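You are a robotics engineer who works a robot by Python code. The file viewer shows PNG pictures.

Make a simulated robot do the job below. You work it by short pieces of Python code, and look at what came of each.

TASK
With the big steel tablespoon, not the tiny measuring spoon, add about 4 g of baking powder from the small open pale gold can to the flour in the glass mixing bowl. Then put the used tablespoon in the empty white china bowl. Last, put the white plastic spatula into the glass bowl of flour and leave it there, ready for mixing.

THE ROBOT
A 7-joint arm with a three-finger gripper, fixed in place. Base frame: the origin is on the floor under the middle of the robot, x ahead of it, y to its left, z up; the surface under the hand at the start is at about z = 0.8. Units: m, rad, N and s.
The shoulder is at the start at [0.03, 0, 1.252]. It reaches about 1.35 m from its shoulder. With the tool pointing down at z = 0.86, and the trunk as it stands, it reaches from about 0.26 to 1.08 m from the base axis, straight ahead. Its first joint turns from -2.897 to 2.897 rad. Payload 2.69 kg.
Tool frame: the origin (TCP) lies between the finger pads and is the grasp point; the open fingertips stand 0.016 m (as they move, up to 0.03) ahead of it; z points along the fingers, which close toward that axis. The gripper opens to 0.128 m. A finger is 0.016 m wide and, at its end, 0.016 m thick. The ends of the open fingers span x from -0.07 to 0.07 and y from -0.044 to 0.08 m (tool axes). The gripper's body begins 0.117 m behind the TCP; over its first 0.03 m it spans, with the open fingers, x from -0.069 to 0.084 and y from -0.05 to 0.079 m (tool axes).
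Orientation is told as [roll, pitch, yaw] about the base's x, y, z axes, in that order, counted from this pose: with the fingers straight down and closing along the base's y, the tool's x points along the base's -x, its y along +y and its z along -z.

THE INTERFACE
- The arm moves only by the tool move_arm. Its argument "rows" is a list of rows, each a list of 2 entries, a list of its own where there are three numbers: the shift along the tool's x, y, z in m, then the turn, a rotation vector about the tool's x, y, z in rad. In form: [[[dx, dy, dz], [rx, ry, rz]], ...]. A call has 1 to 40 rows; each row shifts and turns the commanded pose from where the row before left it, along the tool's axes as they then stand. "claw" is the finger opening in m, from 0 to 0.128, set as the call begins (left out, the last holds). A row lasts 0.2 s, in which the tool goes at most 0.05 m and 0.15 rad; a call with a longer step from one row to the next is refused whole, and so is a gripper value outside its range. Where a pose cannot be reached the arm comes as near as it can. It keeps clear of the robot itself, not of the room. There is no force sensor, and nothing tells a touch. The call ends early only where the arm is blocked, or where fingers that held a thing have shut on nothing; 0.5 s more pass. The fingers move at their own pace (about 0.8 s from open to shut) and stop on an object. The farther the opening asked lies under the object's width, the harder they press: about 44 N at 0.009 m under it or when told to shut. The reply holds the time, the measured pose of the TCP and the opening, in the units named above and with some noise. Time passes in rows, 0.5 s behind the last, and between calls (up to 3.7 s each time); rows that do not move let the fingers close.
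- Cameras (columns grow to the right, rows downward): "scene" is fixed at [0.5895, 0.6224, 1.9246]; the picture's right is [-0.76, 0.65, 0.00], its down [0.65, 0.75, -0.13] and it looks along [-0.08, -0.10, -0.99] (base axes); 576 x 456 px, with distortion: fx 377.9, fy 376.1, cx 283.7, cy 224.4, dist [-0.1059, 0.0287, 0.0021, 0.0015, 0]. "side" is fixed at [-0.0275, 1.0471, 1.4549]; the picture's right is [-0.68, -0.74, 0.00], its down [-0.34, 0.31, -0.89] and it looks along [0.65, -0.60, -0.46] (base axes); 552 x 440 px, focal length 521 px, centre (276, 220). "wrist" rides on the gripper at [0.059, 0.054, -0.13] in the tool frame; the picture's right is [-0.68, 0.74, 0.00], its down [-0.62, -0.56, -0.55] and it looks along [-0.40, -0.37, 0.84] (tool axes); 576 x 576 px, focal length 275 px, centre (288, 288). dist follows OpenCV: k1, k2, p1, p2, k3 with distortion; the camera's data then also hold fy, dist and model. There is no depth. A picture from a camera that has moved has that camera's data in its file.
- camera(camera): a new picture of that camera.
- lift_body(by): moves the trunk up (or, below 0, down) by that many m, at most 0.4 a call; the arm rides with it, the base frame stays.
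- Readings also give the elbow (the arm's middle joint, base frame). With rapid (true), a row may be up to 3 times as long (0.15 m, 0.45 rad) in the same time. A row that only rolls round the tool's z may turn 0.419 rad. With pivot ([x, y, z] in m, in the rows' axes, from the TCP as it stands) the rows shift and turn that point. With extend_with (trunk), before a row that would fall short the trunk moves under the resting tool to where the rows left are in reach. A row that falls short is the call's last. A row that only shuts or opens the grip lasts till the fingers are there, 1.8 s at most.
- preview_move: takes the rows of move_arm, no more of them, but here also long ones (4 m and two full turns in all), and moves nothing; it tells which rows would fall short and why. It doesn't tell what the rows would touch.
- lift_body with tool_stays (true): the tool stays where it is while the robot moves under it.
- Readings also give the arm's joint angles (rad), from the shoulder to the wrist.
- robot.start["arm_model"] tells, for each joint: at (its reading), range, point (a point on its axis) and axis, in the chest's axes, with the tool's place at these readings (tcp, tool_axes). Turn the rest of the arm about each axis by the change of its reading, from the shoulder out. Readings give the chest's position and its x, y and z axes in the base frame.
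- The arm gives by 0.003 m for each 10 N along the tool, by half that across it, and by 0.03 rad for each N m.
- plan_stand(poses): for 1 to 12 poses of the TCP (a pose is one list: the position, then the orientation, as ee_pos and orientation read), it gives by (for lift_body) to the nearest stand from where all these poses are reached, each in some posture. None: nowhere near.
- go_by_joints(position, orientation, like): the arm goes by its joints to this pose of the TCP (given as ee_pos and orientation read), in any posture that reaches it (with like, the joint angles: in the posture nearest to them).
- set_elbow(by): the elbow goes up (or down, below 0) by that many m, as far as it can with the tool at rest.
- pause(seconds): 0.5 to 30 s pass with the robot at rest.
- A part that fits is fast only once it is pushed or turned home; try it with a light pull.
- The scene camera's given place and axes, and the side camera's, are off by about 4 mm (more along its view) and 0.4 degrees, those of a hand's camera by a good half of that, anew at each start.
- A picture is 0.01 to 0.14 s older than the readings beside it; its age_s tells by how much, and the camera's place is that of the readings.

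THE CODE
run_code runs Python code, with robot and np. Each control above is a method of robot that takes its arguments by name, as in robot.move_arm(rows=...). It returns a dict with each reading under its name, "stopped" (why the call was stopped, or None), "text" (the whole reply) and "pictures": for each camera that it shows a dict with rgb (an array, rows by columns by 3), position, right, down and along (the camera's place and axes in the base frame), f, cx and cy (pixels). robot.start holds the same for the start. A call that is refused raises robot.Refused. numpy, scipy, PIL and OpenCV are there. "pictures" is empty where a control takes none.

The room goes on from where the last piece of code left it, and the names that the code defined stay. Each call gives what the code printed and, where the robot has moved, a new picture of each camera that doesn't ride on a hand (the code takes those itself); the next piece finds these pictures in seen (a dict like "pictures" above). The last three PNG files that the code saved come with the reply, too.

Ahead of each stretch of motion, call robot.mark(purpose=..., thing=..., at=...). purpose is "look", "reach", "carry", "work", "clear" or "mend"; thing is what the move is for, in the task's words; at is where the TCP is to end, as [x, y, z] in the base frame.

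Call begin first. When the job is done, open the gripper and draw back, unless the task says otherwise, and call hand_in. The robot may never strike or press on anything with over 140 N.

Request:
begin()

```text
The code runs in /workdir/runs/start0.
time: 0.0
ee_pos: [0.239, 0.7286, 1.1583]
orientation: [0.0, 0.0, 0.0]
opening: 0.1279
joint angles: [-1.292, 0.321, 0.436, 1.4, 0.0, 0.984, 1.292]
elbow: [0.1153, 0.2988, 1.6837]
trunk travel left (down, up): [-0.199, 0.151]
chest position: [0.0018, -0.0008, 1.2516]
chest axes: [[1.0, 0.0003, 0.0], [-0.0003, 1.0, -0.0001], [0.0, 0.0001, 1.0]]
at 0 s; pictures: scene, side
```

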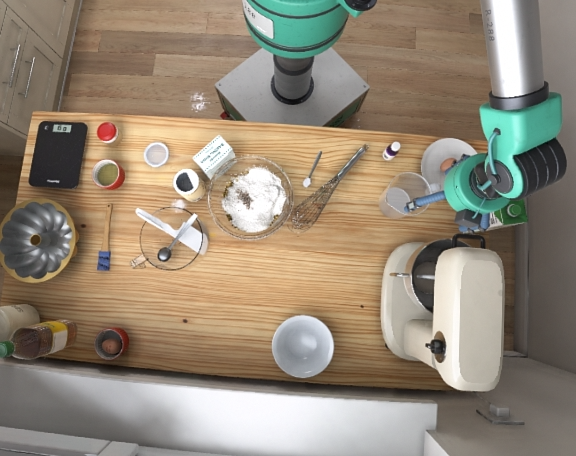

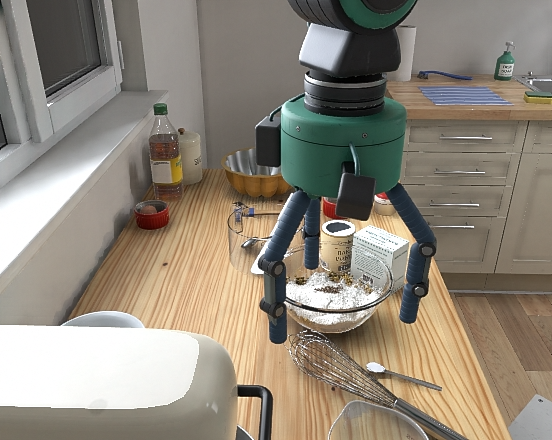

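```python
from PIL import Image
import cv2, json
s=robot.start
print(s.keys())
for k,v in s.items():
    if k not in('pictures',): print(k,v)
for k,p in s['pictures'].items():
    print(k,{a:b for a,b in p.items() if a!='rgb'})
def crop(p,box,scale,name):
    im=Image.fromarray(np.asarray(p['rgb']).astype(np.uint8)).crop(box)
    im=im.resize((int(im.width*scale),int(im.height*scale)),Image.BICUBIC); im.save(name)
crop(s['pictures']['scene'],(110,120,330,290),5,'a.png')
crop(s['pictures']['side'],(200,170,440,370),5,'b.png')
w=robot.camera(camera='wrist')
print({a:b for a,b in w['pictures']['wrist'].items() if a!='rgb'})
crop(w['pictures']['wrist'],(0,0,576,576),1.7,'c.png')
```

```text
dict_keys(['stopped', 'text', 'time', 'ee_pos', 'orientation', 'opening', 'joint angles', 'elbow', 'trunk travel left (down, up)', 'chest position', 'chest axes', 'pictures', 'arm_model'])
stopped None
text time: 0.0
ee_pos: [0.239, 0.7286, 1.1583]
orientation: [0.0, 0.0, 0.0]
opening: 0.1279
joint angles: [-1.292, 0.321, 0.436, 1.4, 0.0, 0.984, 1.292]
elbow: [0.1153, 0.2988, 1.6837]
trunk travel left (down, up): [-0.199, 0.151]
chest position: [0.0018, -0.0008, 1.2516]
chest axes: [[1.0, 0.0003, 0.0], [-0.0003, 1.0, -0.0001], [0.0, 0.0001, 1.0]]
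time 0.0
ee_pos [0.239, 0.7286, 1.1583]
orientation [0.0, 0.0, 0.0]
opening 0.1279
joint angles [-1.292, 0.321, 0.436, 1.4, 0.0, 0.984, 1.292]
elbow [0.1153, 0.2988, 1.6837]
trunk travel left (down, up) [-0.199, 0.151]
chest position [0.0018, -0.0008, 1.2516]
chest axes [[1.0, 0.0003, 0.0], [-0.0003, 1.0, -0.0001], [0.0, 0.0001, 1.0]]
arm_model {'at': [-1.29137, 0.32097, 0.43668, 1.40045, 0.0, 0.98349, 1.29102], 'range': [[-2.86234, 2.86234], [-1.46608, 2.05949], [-0.45379, 1.65806], [0.03491, 2.56563], [-2.86234, 2.86234], [-2.00713, 2.00713], [-3.00197, 3.00197]], 'point': [[0.03, -0.0002, -0.1777], [0.03, -0.0002, 0.0003], [0.0539, 0.0834, 0.2618], [0.1152, 0.2968, 0.4311], [0.1594, 0.4511, 0.3784], [0.2388, 0.7279, 0.1867], [0.2389, 0.7279, 0.1167]], 'axis': [[0.0, 0.0001, -1.0], [-0.9612, 0.2758, 0.0], [-0.9612, 0.2758, 0.0], [-0.9612, 0.2758, 0.0], [0.2296, 0.8002, -0.554], [-0.9612, 0.2758, 0.0], [0.0, 0.0, -1.0]], 'slides': [False, False, False, False, False, False, False], 'tcp': [0.2389, 0.7279, -0.0933], 'tool_axes': [[-1.0, -0.0004, 0.0], [-0.0004, 1.0, 0.0], [0.0, 0.0, -1.0]]}
scene {'position': array([0.5895, 0.6224, 1.9246]), 'right': array([-0.7596,  0.6504,  0.    ]), 'down': array([ 0.645 ,  0.7532, -0.1291]), 'along': array([-0.084 , -0.0981, -0.9916]), 'f': 377.9, 'cx': 283.7, 'cy': 224.4, 'fy': 376.1, 'dist': array([-0.1059,  0.0287,  0.0021,  0.0015,  0.    ]), 'model': 'radial', 'age_s': 0.019}
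wrist {'position': array([0.1808, 0.784 , 1.2884]), 'right': array([ 0.6748,  0.738 , -0.0011]), 'down': array([ 0.6176, -0.5638,  0.5483]), 'along': array([ 0.404 , -0.3706, -0.8363]), 'f': 274.8, 'cx': 288.0, 'cy': 288.0, 'age_s': 0.048}
side {'position': array([-0.0275,  1.0471,  1.4549]), 'right': array([-0.6757, -0.7372,  0.    ]), 'down': array([-0.3421,  0.3136, -0.8858]), 'along': array([ 0.653 , -0.5985, -0.4641]), 'f': 520.9, 'cx': 276.0, 'cy': 220.0, 'age_s': 0.022}
{'position': array([0.1808, 0.784 , 1.2884]), 'right': array([ 0.6748,  0.738 , -0.0011]), 'down': array([ 0.6176, -0.5638,  0.5483]), 'along': array([ 0.404 , -0.3706, -0.8363]), 'f': 274.8, 'cx': 288.0, 'cy': 288.0, 'age_s': 0.048}
at 0 s; pictures: a.png, b.png, c.png
```

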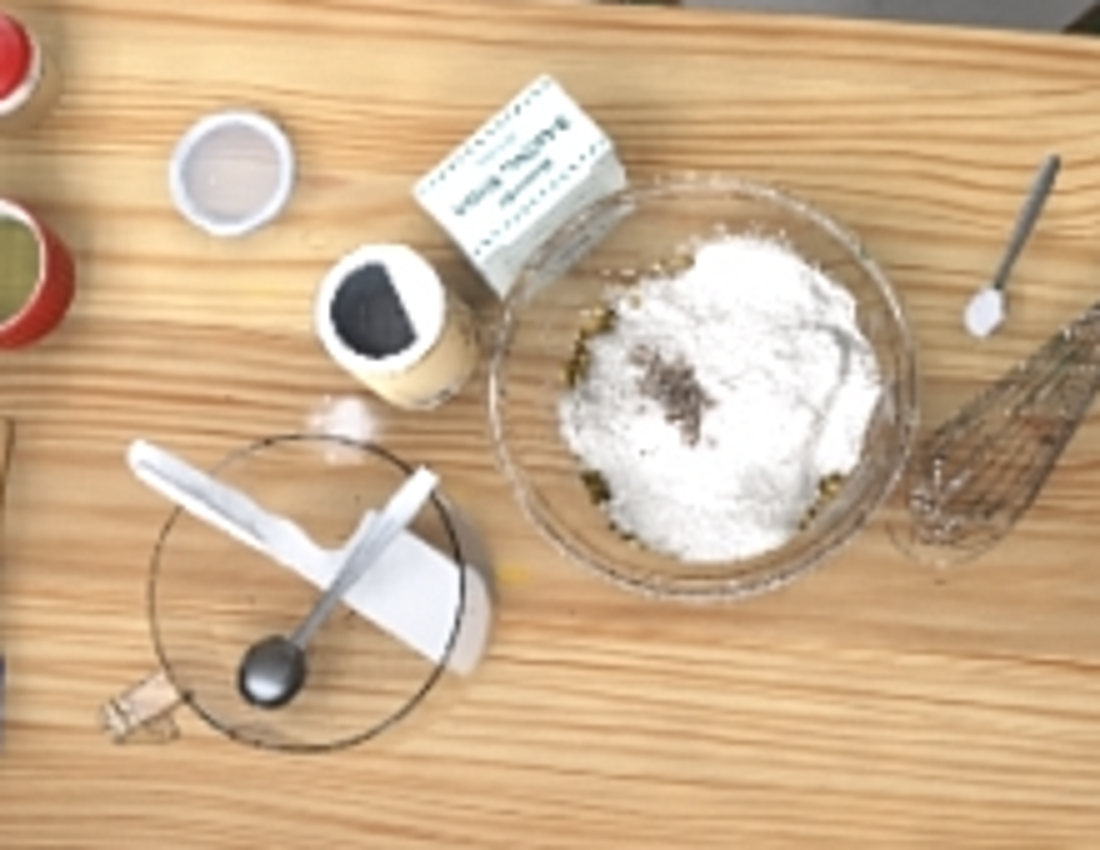

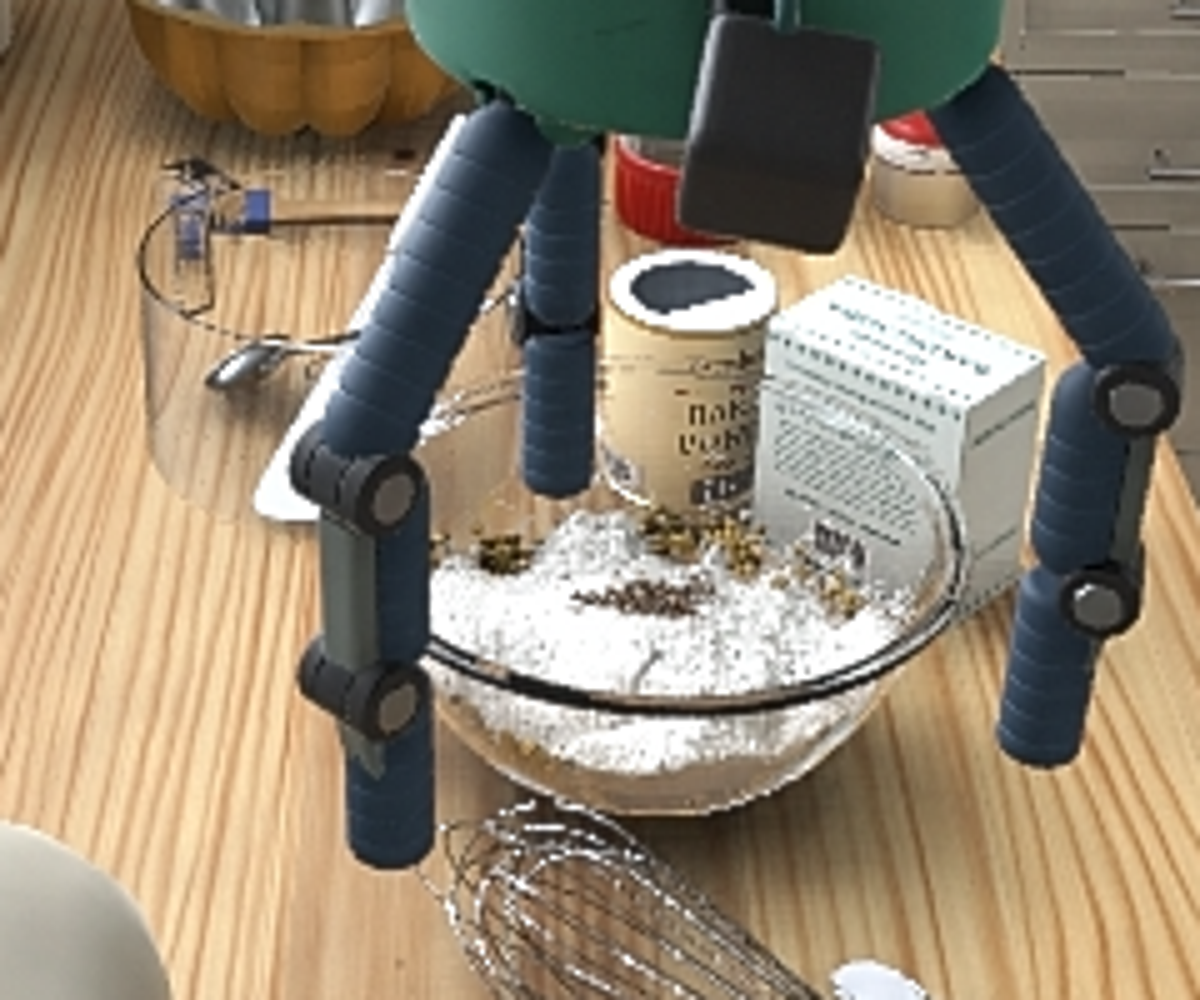

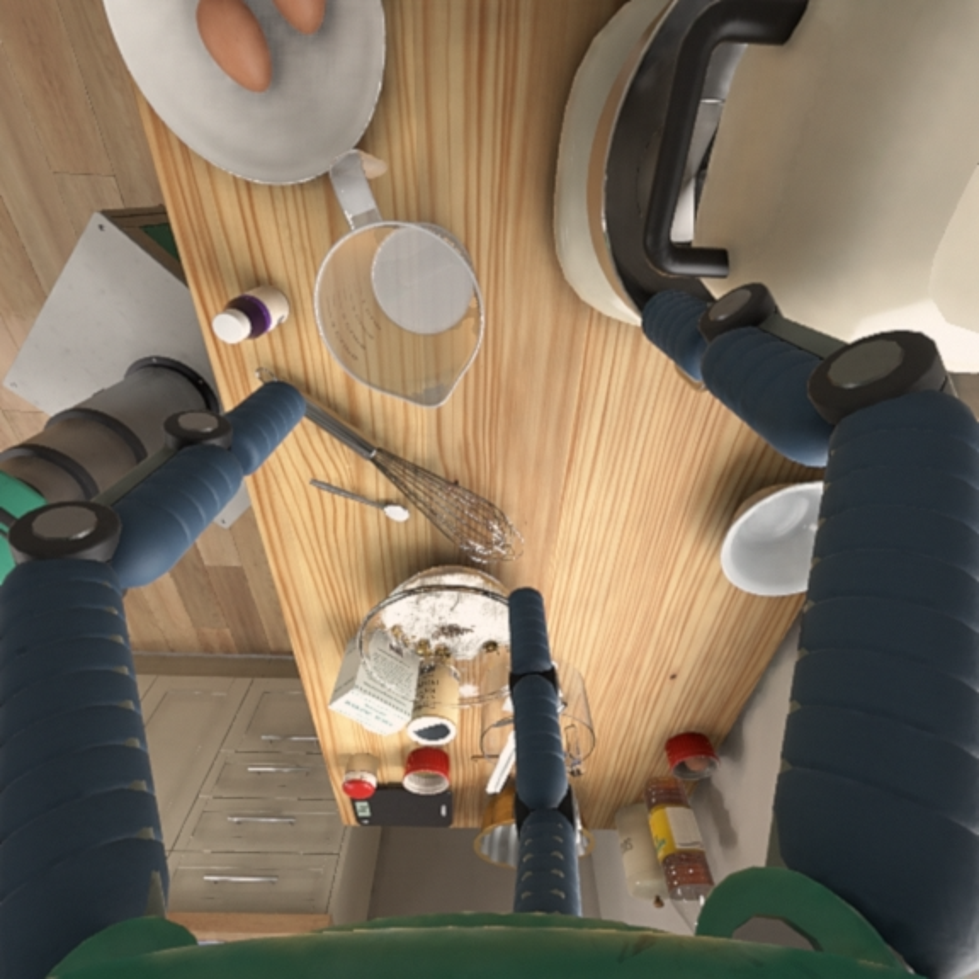

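```python
from scipy.spatial.transform import Rotation as Rot
def ray(p,u,v):
    fy=p.get('fy',p['f'])
    if 'dist' in p and p['dist'] is not None:
        K=np.array([[p['f'],0,p['cx']],[0,fy,p['cy']],[0,0,1.]])
        x,y=cv2.undistortPoints(np.array([[[u,v]]],float),K,np.array(p['dist'],float))[0,0]
    else: x,y=(u-p['cx'])/p['f'],(v-p['cy'])/fy
    d=np.array(p['right'])*x+np.array(p['down'])*y+np.array(p['along'])
    return np.array(p['position']),d/np.linalg.norm(d)
def onz(p,u,v,z):
    o,d=ray(p,u,v); return o+d*(z-o[2])/d[2]
def proj(p,P):
    P=np.atleast_2d(P)-np.array(p['position'])
    c=np.stack([P@p['right'],P@p['down'],P@p['along']],1)
    fy=p.get('fy',p['f'])
    K=np.array([[p['f'],0,p['cx']],[0,fy,p['cy']],[0,0,1.]])
    d=np.array(p['dist'],float) if 'dist' in p else np.zeros(5)
    return cv2.projectPoints(c,np.zeros(3),np.zeros(3),K,d)[0][:,0]
def tri(*obs):
    A=np.zeros((3,3));b=np.zeros(3);rs=[]
    for p,u,v in obs:
        o,d=ray(p,u,v);M=np.eye(3)-np.outer(d,d);A+=M;b+=M@o;rs.append((o,M))
    X=np.linalg.solve(A,b)
    return X.round(4),[round(float(np.linalg.norm(M@(X-o))),4) for o,M in rs]
def avg(cam,n=6):
    ps=[robot.camera(camera=cam)['pictures'][cam] for i in range(n)]
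    p=dict(ps[-1]); p['rgb']=np.mean([q['rgb'] for q in ps],0)
    for k in ('position','right','down','along'): p[k]=np.mean([q[k] for q in ps],0)
    return p
from PIL import ImageDraw
def view(p,box,scale,name,pts=None,lines=None,grid=True,gamma=1.0):
    a=np.clip(np.asarray(p['rgb'],float),0,255); a=255*(a/255)**gamma
    im=Image.fromarray(a.astype(np.uint8)).crop(box)
    im=im.resize((int(im.width*scale),int(im.height*scale)),Image.LANCZOS)
    d=ImageDraw.Draw(im)
    f=lambda u,v:((u+.5-box[0])*scale,(v+.5-box[1])*scale)
    if grid:
        st=10 if scale>=4 else (20 if scale>=2.5 else 50)
        for u in range((box[0]//st+1)*st,box[2],st):
            x=f(u,0)[0]; d.line([(x,0),(x,8)],fill=(255,0,0)); d.text((x-8,9),str(u),fill=(0,0,255))
            for v in range((box[1]//st+1)*st,box[3],st):
                y=f(0,v)[1]; d.ellipse([x-1,y-1,x+1,y+1],fill=(0,160,255))
        for v in range((box[1]//st+1)*st,box[3],st):
            y=f(0,v)[1]; d.line([(0,y),(8,y)],fill=(255,0,0)); d.text((9,y-5),str(v),fill=(0,0,255))
    if pts is not None:
        for u,v in proj(p,np.array(pts)):
            x,y=f(u,v); d.ellipse([x-2,y-2,x+2,y+2],outline=(255,0,0))
    if lines is not None:
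        for L in lines:
            d.line([f(u,v) for u,v in proj(p,np.array(L))],fill=(255,0,255))
    im.save(name)
S0=avg('scene');D0=avg('side');W0=avg('wrist')
view(S0,(120,160,230,280),9,'a.png')
view(D0,(220,185,370,295),7,'b.png')
view(W0,(230,370,370,490),8,'c.png')
```

```text
at 0 s; pictures: a.png, b.png, c.png
```

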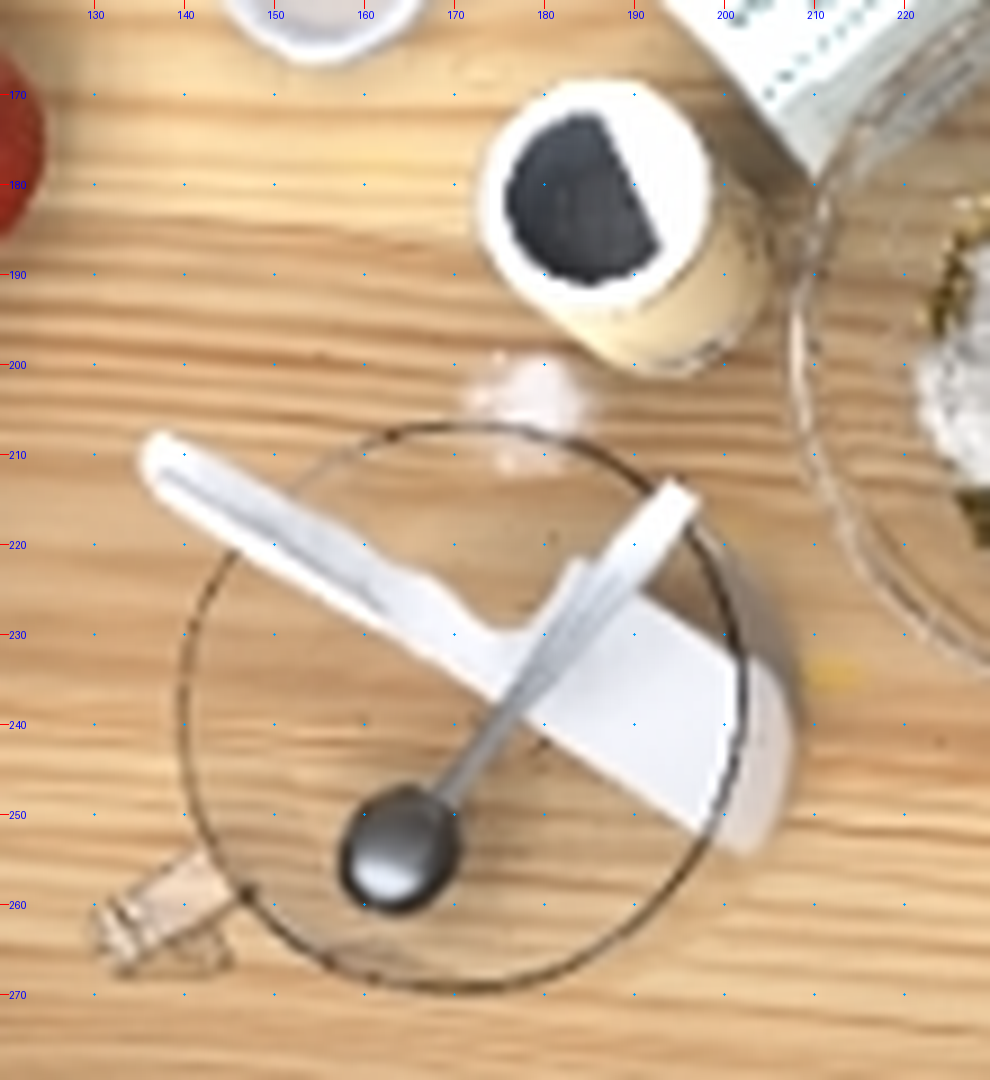

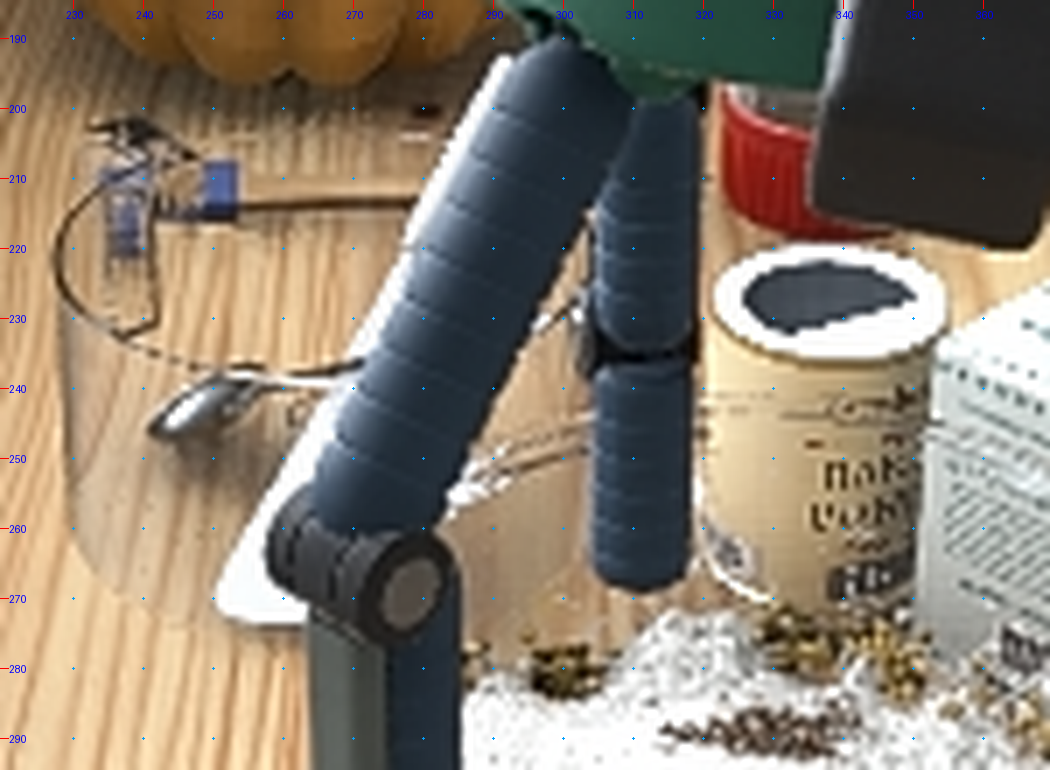

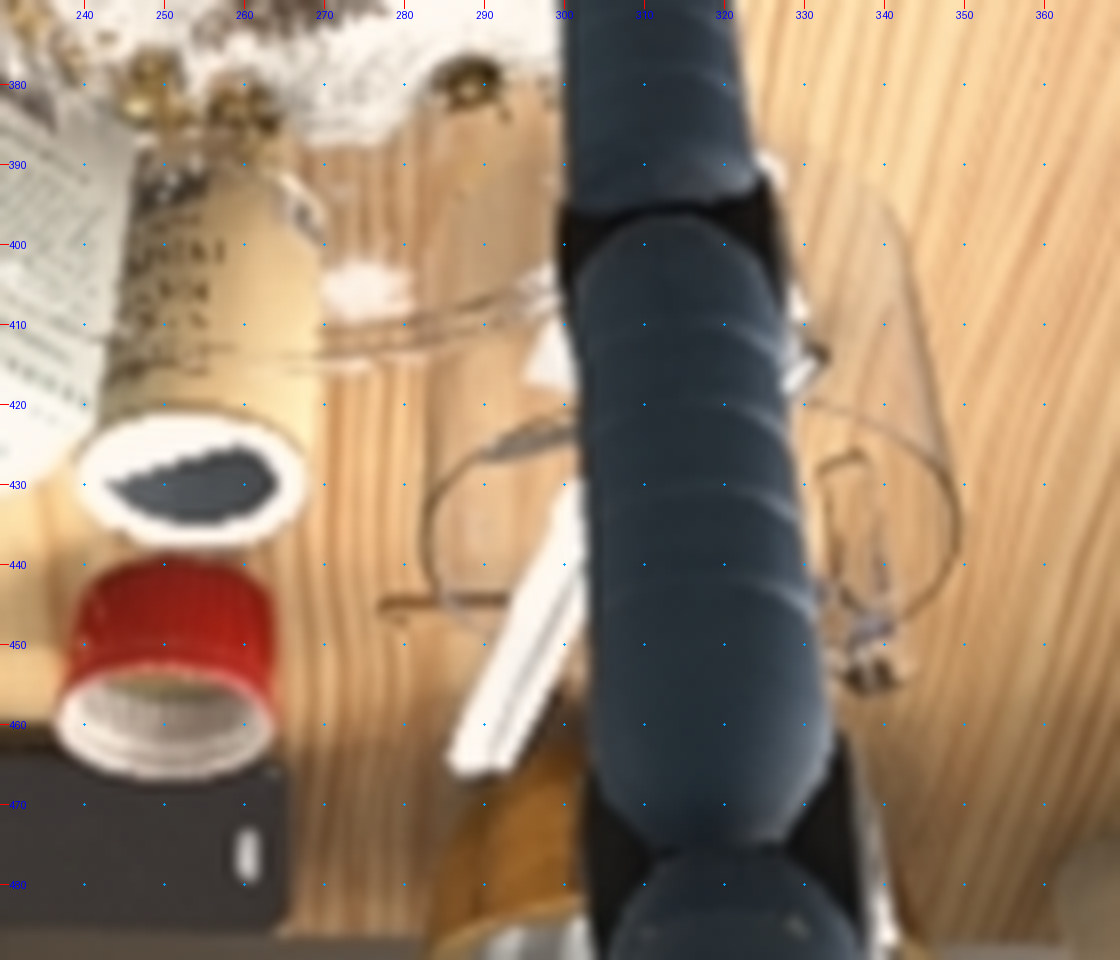

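```python
print('can top',tri((S0,185.7,181.2),(D0,338.2,227.6),(W0,253.5,429.5)),tri((S0,185.7,181.2),(D0,338.2,227.6)))
print('D corner1',tri((S0,186,172.3),(D0,350.5,226.5),(W0,242.5,430)))
print('D corner2',tri((S0,193,187),(D0,332,232),(W0,260,425.3)))
print('spoon bowl',tri((S0,164,254),(D0,248.5,242)))
print('spoon end',tri((S0,196,213.5),(D0,303,227.5),(W0,289,426.5)),tri((S0,196,213.5),(W0,289,426.5)))
print('spat end',tri((S0,136,209),(W0,289,466)),tri((S0,136,209),(D0,293,193)))
print('spat blade corner',tri((S0,202.5,254.5),(D0,250.5,271.5)))
print('tiny spoon',tri((S0,307,182.5),(D0,376,367),(W0,233,301)))
for z in (0.88,0.9,0.92):
    P=np.array([onz(S0,u,v,z) for u,v in [(139.8,237),(202,237),(171,206.5),(171,269.5)]]); print(z,P.mean(0),np.linalg.norm(P[0]-P[1]),np.linalg.norm(P[2]-P[3]))
view(S0,(195,140,305,250),9,'a.png')
view(D0,(270,215,420,345),7,'b.png')
view(S0,(255,300,355,390),8,'c.png')
```

```text
can top (array([0.633 , 0.2496, 0.8971]), [0.0021, 0.0024, 0.0014]) (array([0.6329, 0.2501, 0.8989]), [0.002, 0.002])
D corner1 (array([0.6153, 0.229 , 0.8986]), [0.0006, 0.0025, 0.0023])
D corner2 (array([0.6279, 0.2772, 0.8987]), [0.0025, 0.0015, 0.0016])
spoon bowl (array([0.8238, 0.353 , 0.8205]), [0.0033, 0.0033])
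spoon end (array([0.6636, 0.3421, 0.9152]), [0.0031, 0.007, 0.0048]) (array([0.6662, 0.3428, 0.9096]), [0.0001, 0.0001])
spat end (array([0.7843, 0.2319, 0.9279]), [0.0027, 0.0027]) (array([0.7869, 0.2355, 0.9283]), [0.007, 0.007])
spat blade corner (array([0.7368, 0.4241, 0.8083]), [0.0002, 0.0002])
tiny spoon (array([0.3576, 0.4604, 0.8098]), [0.0004, 0.0014, 0.0014])
0.88 [0.76540306 0.34078207 0.88      ] 0.17817302570113172 0.1783822808415681
0.9 [0.76203521 0.34617395 0.9       ] 0.17476170987304174 0.1749669585968511
0.92 [0.75866735 0.35156583 0.92      ] 0.17135039404495198 0.17155163635213405
at 0 s; pictures: a.png, b.png, c.png
```

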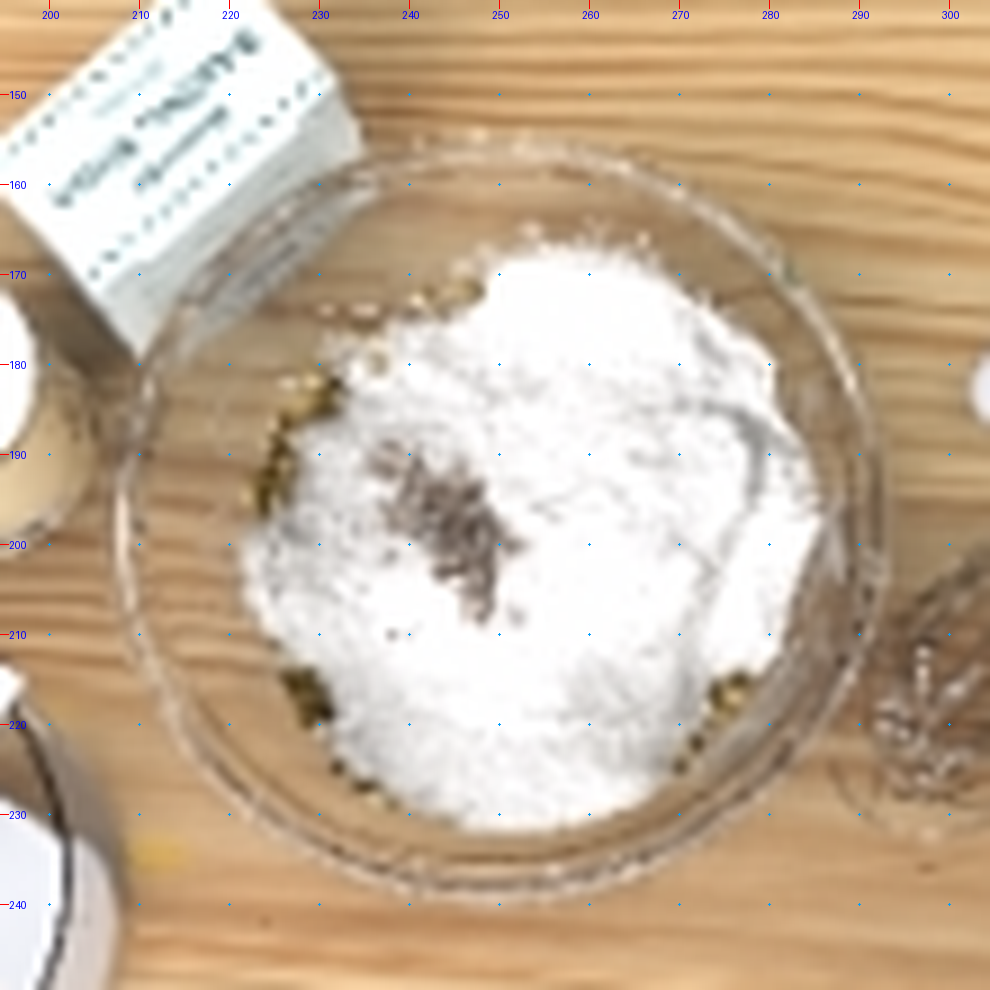

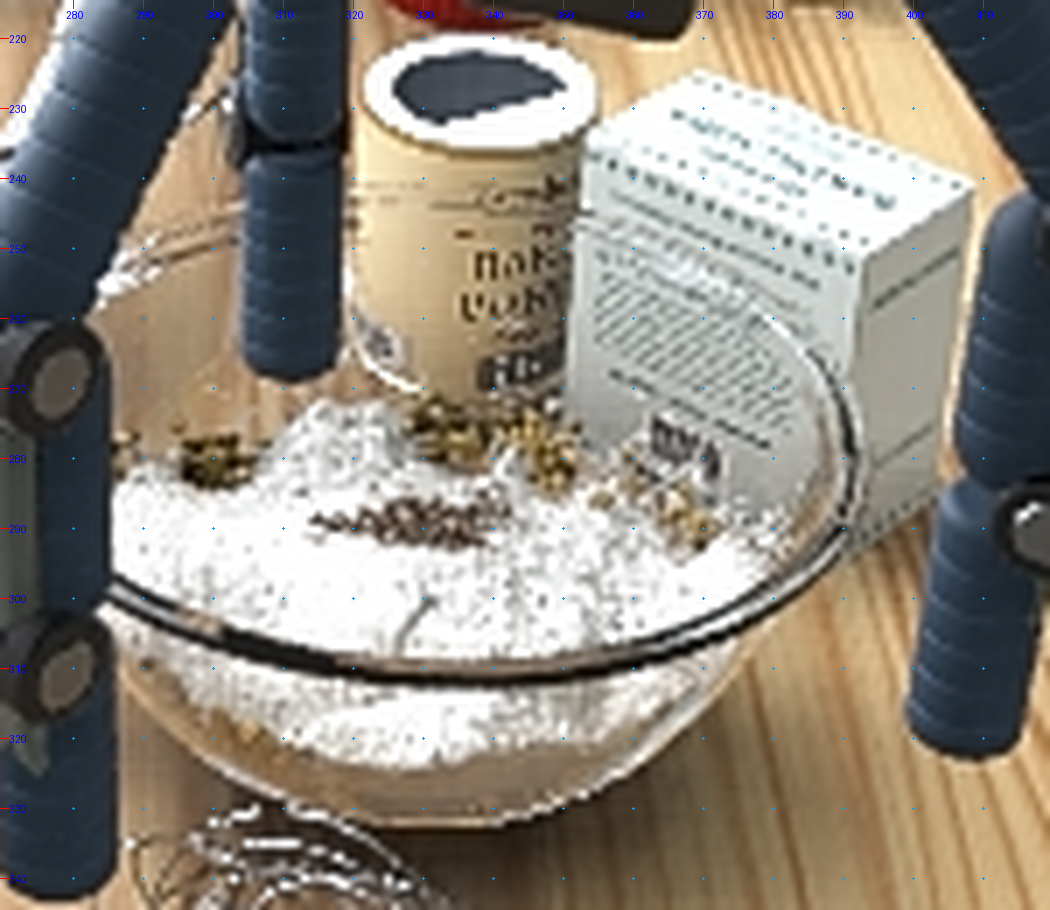

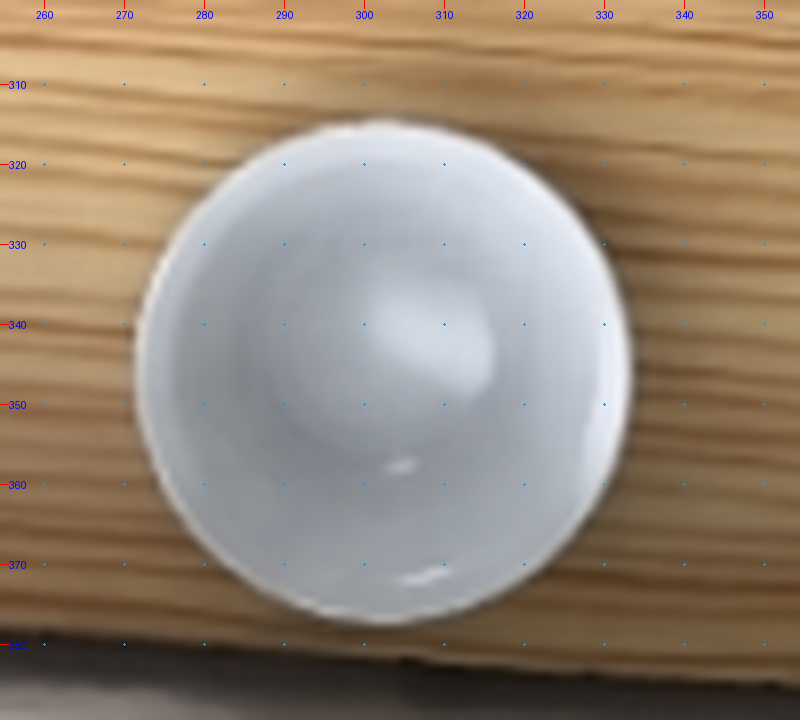

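```python
R0=np.diag([-1.,1,-1])
rad=np.radians
def o2R(o): return Rot.from_euler('xyz',o).as_matrix()@R0
def R2o(R): return Rot.from_matrix(R@R0.T).as_euler('xyz')
def Rax(ax,deg): 
    ax=np.array(ax,float); return Rot.from_rotvec(ax/np.linalg.norm(ax)*rad(deg)).as_matrix()
def toolR(az,lean):
    # tool x toward azimuth az, fingers leaning toward az by lean degrees from straight down
    B=np.diag([1.,-1,-1])
    return Rax([0,0,1],az)@Rax([0,1,0],-lean)@B
cmd=[np.array(s['ee_pos']),o2R(s['orientation'])]
def rows_for(poses,start=None):
    p,R=start or cmd; rows=[]
    for q,Q in poses:
        rows.append([(R.T@(q-p)).tolist(),Rot.from_matrix(R.T@Q).as_rotvec().tolist()]); p,R=q,Q
    return rows
def seg(a,b,n=None,v=0.04,w=0.13,ease=False):
    rv=Rot.from_matrix(b[1]@a[1].T).as_rotvec()
    if n is None: n=max(1,int(np.ceil(max(np.linalg.norm(b[0]-a[0])/v,np.linalg.norm(rv)/w)*(1.25 if ease else 1))))
    ts=np.arange(1,n+1)/n
    if ease: ts=0.5*ts+0.5*(3*ts**2-2*ts**3)
    return [(a[0]+(b[0]-a[0])*t,Rot.from_rotvec(rv*t).as_matrix()@a[1]) for t in ts]
def go(poses,claw=None,**kw):
    global cmd,last
    rows=rows_for(poses)
    if claw is not None: kw['claw']=claw
    last=robot.move_arm(rows=rows,**kw)
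    cmd=[np.array(poses[-1][0]),poses[-1][1]]
    print(last['text'])
    print('stopped',last['stopped'],'err',(np.array(last['ee_pos'])-cmd[0]).round(4),Rot.from_matrix(o2R(last['orientation'])@cmd[1].T).as_rotvec().round(3))
    return last
def steps(poses):
    r=rows_for(poses); return len(r),max(np.linalg.norm(x[0]) for x in r),max(np.linalg.norm(x[1]) for x in r)
n=26; ts=np.arange(1,n+1)/n; ts=0.6*ts+0.4*(3*ts**2-2*ts**3)
P1=np.array([0.62,0.34,1.04])
path=[(cmd[0]+(P1-cmd[0])*np.array([t,t,t*t]),toolR(-180+183.7*t,20*t)) for t in ts]
print(np.abs(toolR(-180,0)-cmd[1]).max(),steps(path))
print(robot.preview_move(rows=rows_for(path))['text'])
```

```text
1.2246467991473532e-16 (26, np.float64(0.025733494714828487), np.float64(0.1487031157144935))
every row is in reach
at 0 s; pictures: scene, side
```

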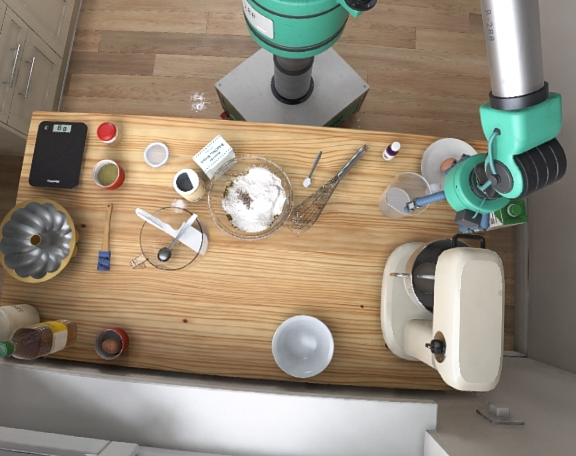

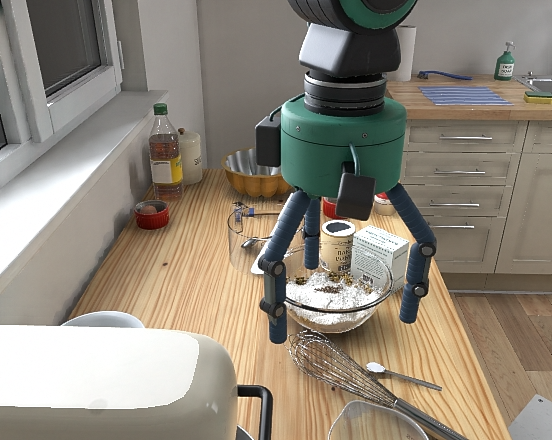

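```python
robot.mark(purpose='reach',thing='big steel tablespoon',at=P1.tolist())
go(path,claw=0.045)
W1=avg('wrist');S1=avg('scene');D1=avg('side')
view(W1,(0,0,576,576),1.8,'a.png')
view(D1,(220,180,370,290),7,'b.png')
```

```text
time: 5.9
ee_pos: [0.6199, 0.3429, 1.0402]
orientation: [0.001, 0.35, -3.077]
opening: 0.0453
joint angles: [-0.6, 0.18, 0.569, 1.784, -0.538, 0.353, -2.122]
elbow: [0.2545, 0.1514, 1.6971]
joints allow a turn about the tool's z of: [5.411, -0.873]
trunk travel left (down, up): [-0.199, 0.151]
chest position: [0.0018, -0.0008, 1.2516]
chest axes: [[1.0, 0.0003, 0.0], [-0.0003, 1.0, -0.0001], [0.0, 0.0001, 1.0]]
stopped None err [-0.0001  0.0029  0.0002] [-0.001 -0.001 -0.   ]
at 6 s; pictures: scene, side, a.png, b.png
```

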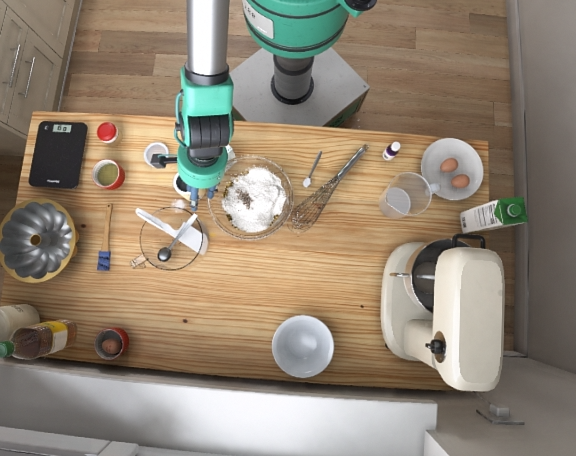

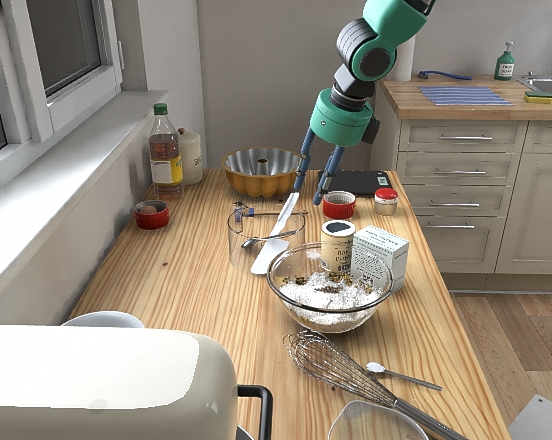

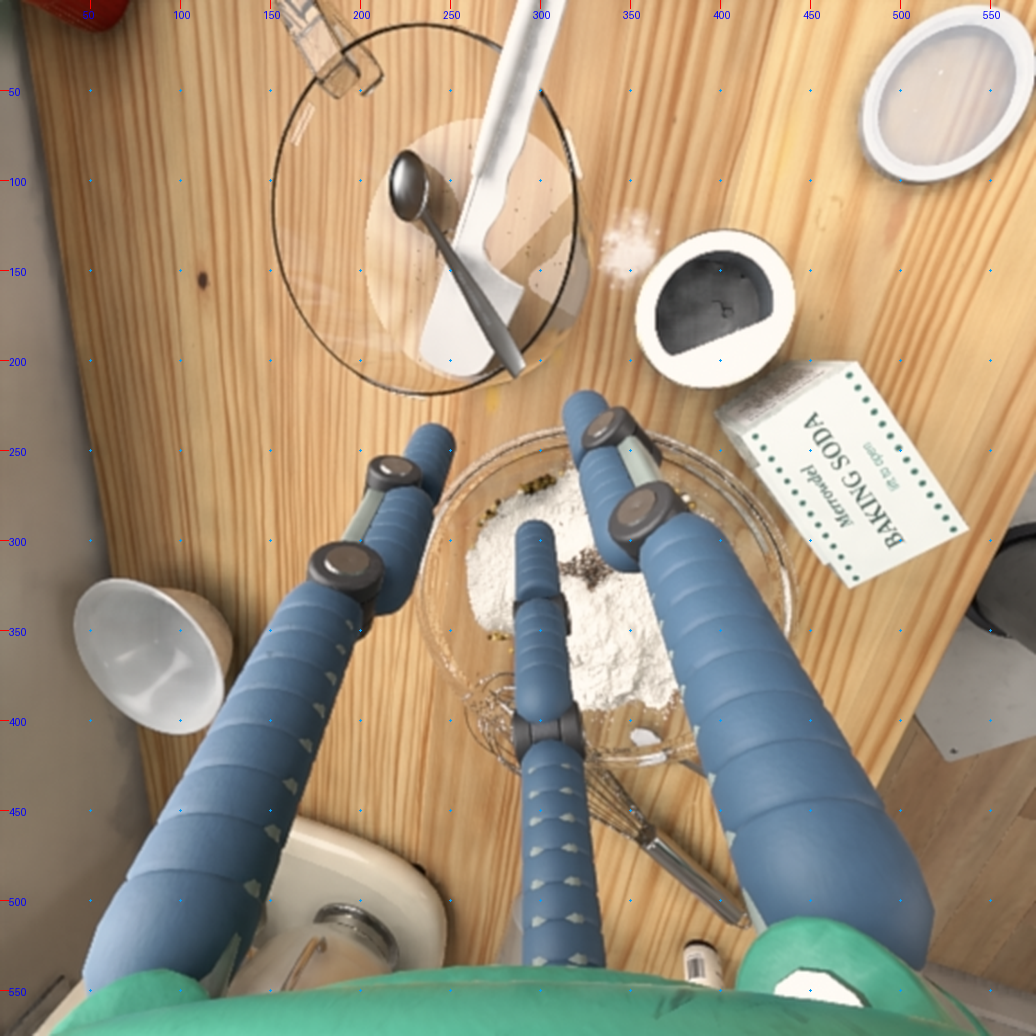

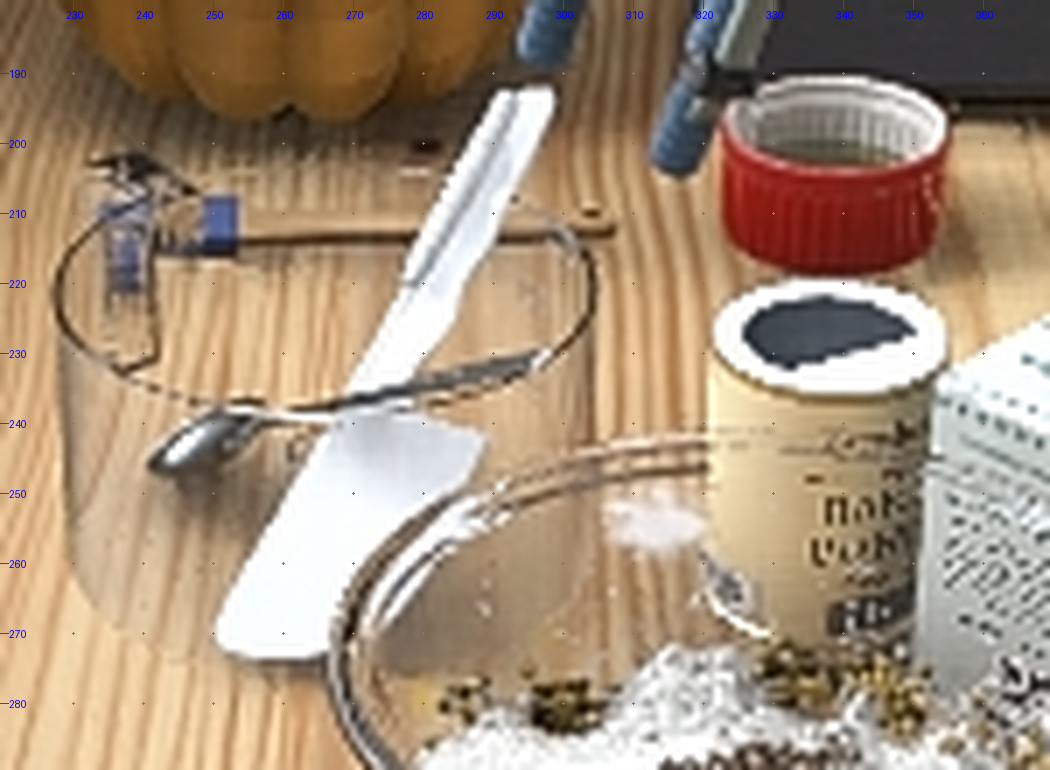

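```python
view(W1,(345,120,450,225),9,'a.png',gamma=0.6)
view(W1,(200,75,310,220),7,'b.png')
view(D1,(236,215,310,260),14,'c.png')
print({a:b for a,b in W1.items() if a!='rgb'})
r=robot.camera(camera='wrist');print(r['text'])
```

```text
{'position': array([0.6336, 0.2912, 1.1819]), 'right': array([-0.5861, -0.777 , -0.2297]), 'down': array([-0.8018,  0.5154,  0.3026]), 'along': array([-0.1168,  0.3615, -0.9251]), 'f': 274.8, 'cx': 288.0, 'cy': 288.0, 'age_s': 0.046}
taken
at 6 s; pictures: a.png, b.png, c.png
```

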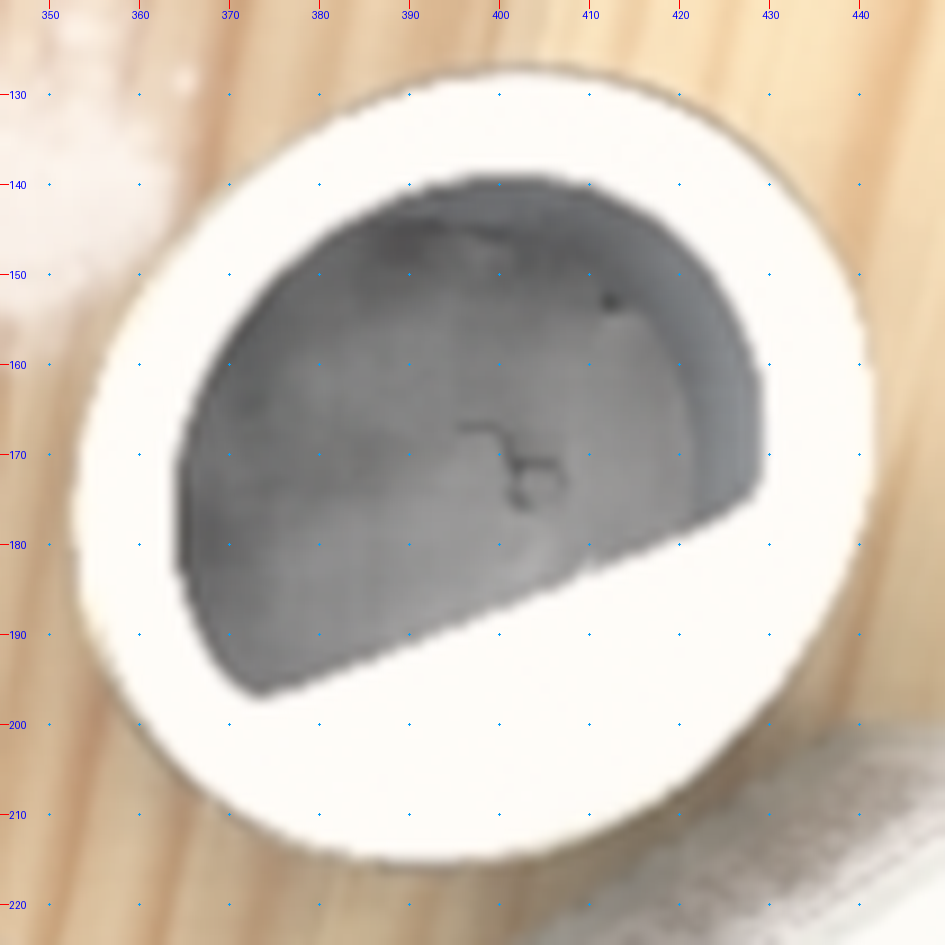

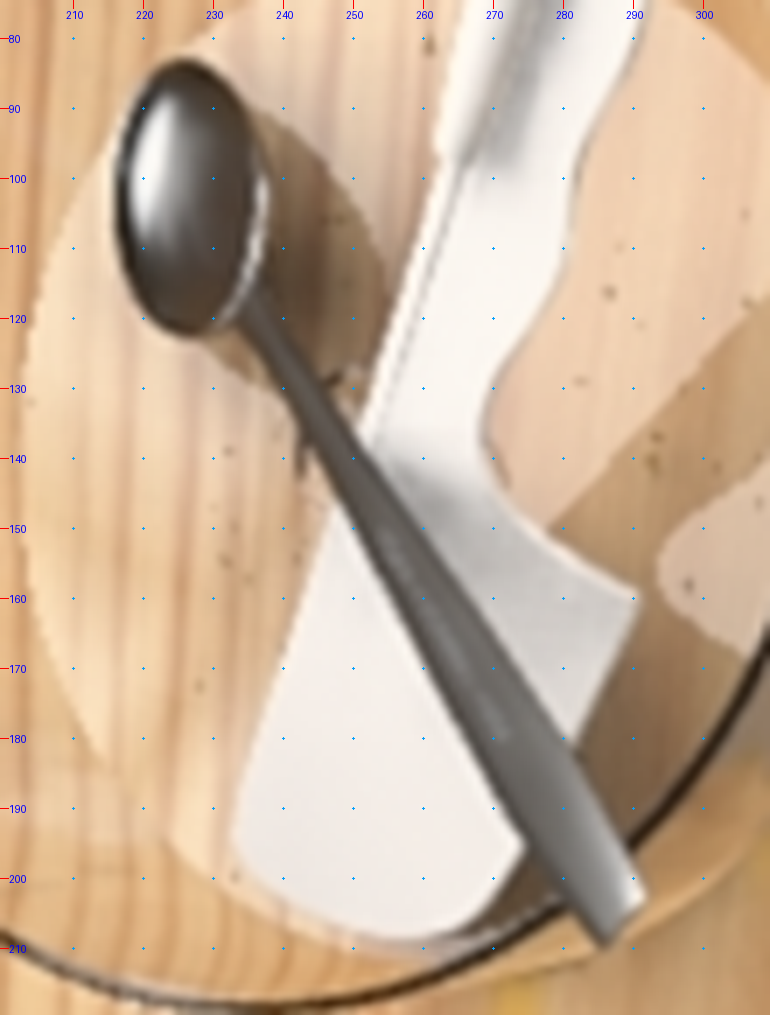

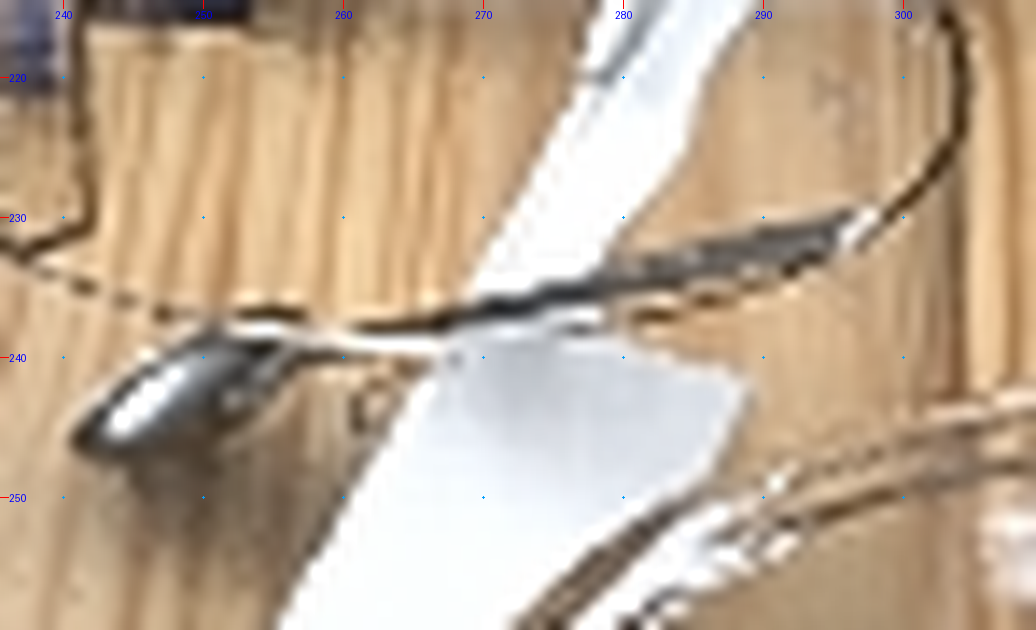

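```python
from scipy.optimize import least_squares
print('end',tri((S0,195.7,213.5),(D1,297.3,230.7),(W1,289,206.5)),tri((D1,297.3,230.7),(W1,289,206.5)),tri((W0,289,426.5),(W1,289,206.5)))
print('neck',tri((S0,168.5,248.5),(D1,255.5,239),(W1,234.5,118.5)),tri((D1,255.5,239),(W1,234.5,118.5)))
print('bowl',tri((S0,164,254),(D1,248.3,242.5),(W1,226.8,102.8)),tri((D1,248.3,242.5),(W1,226.8,102.8)))
print('Dc1',tri((D1,350.5,226.5),(W0,242.5,430),(W1,429,175)),tri((W0,242.5,430),(W1,429,175)))
print('Dc2',tri((D1,332,232),(W0,260,425.3),(W1,372.5,197.5)),tri((W0,260,425.3),(W1,372.5,197.5)))
print('spat corner',tri((S0,184,221.5),(D1,289,242),(W1,291.5,159)))
view(W1,(205,75,260,135),16,'a.png',grid=False,gamma=0.8)
view(S0,(150,235,185,268),28,'b.png',gamma=0.8)
```

```text
end (array([0.6665, 0.3454, 0.9129]), [0.0022, 0.0024, 0.0015]) (array([0.6664, 0.3468, 0.9125]), [0.0015, 0.0015]) (array([0.6646, 0.3455, 0.9115]), [0.0008, 0.0008])
neck (array([0.7962, 0.3538, 0.8393]), [0.003, 0.0034, 0.0042]) (array([0.7945, 0.3557, 0.8399]), [0.0034, 0.0034])
bowl (array([0.8225, 0.3538, 0.8193]), [0.0037, 0.004, 0.0023]) (array([0.823 , 0.3558, 0.8185]), [0.0026, 0.0026])
Dc1 (array([0.613 , 0.2318, 0.9006]), [0.0025, 0.0022, 0.0008]) (array([0.6123, 0.2307, 0.8983]), [0.0, 0.0])
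Dc2 (array([0.6262, 0.28  , 0.9002]), [0.0012, 0.001, 0.0014]) (array([0.6258, 0.2797, 0.8992]), [0.001, 0.001])
spat corner (array([0.7118, 0.3252, 0.8568]), [0.0016, 0.0029, 0.0017])
at 6 s; pictures: a.png, b.png
```

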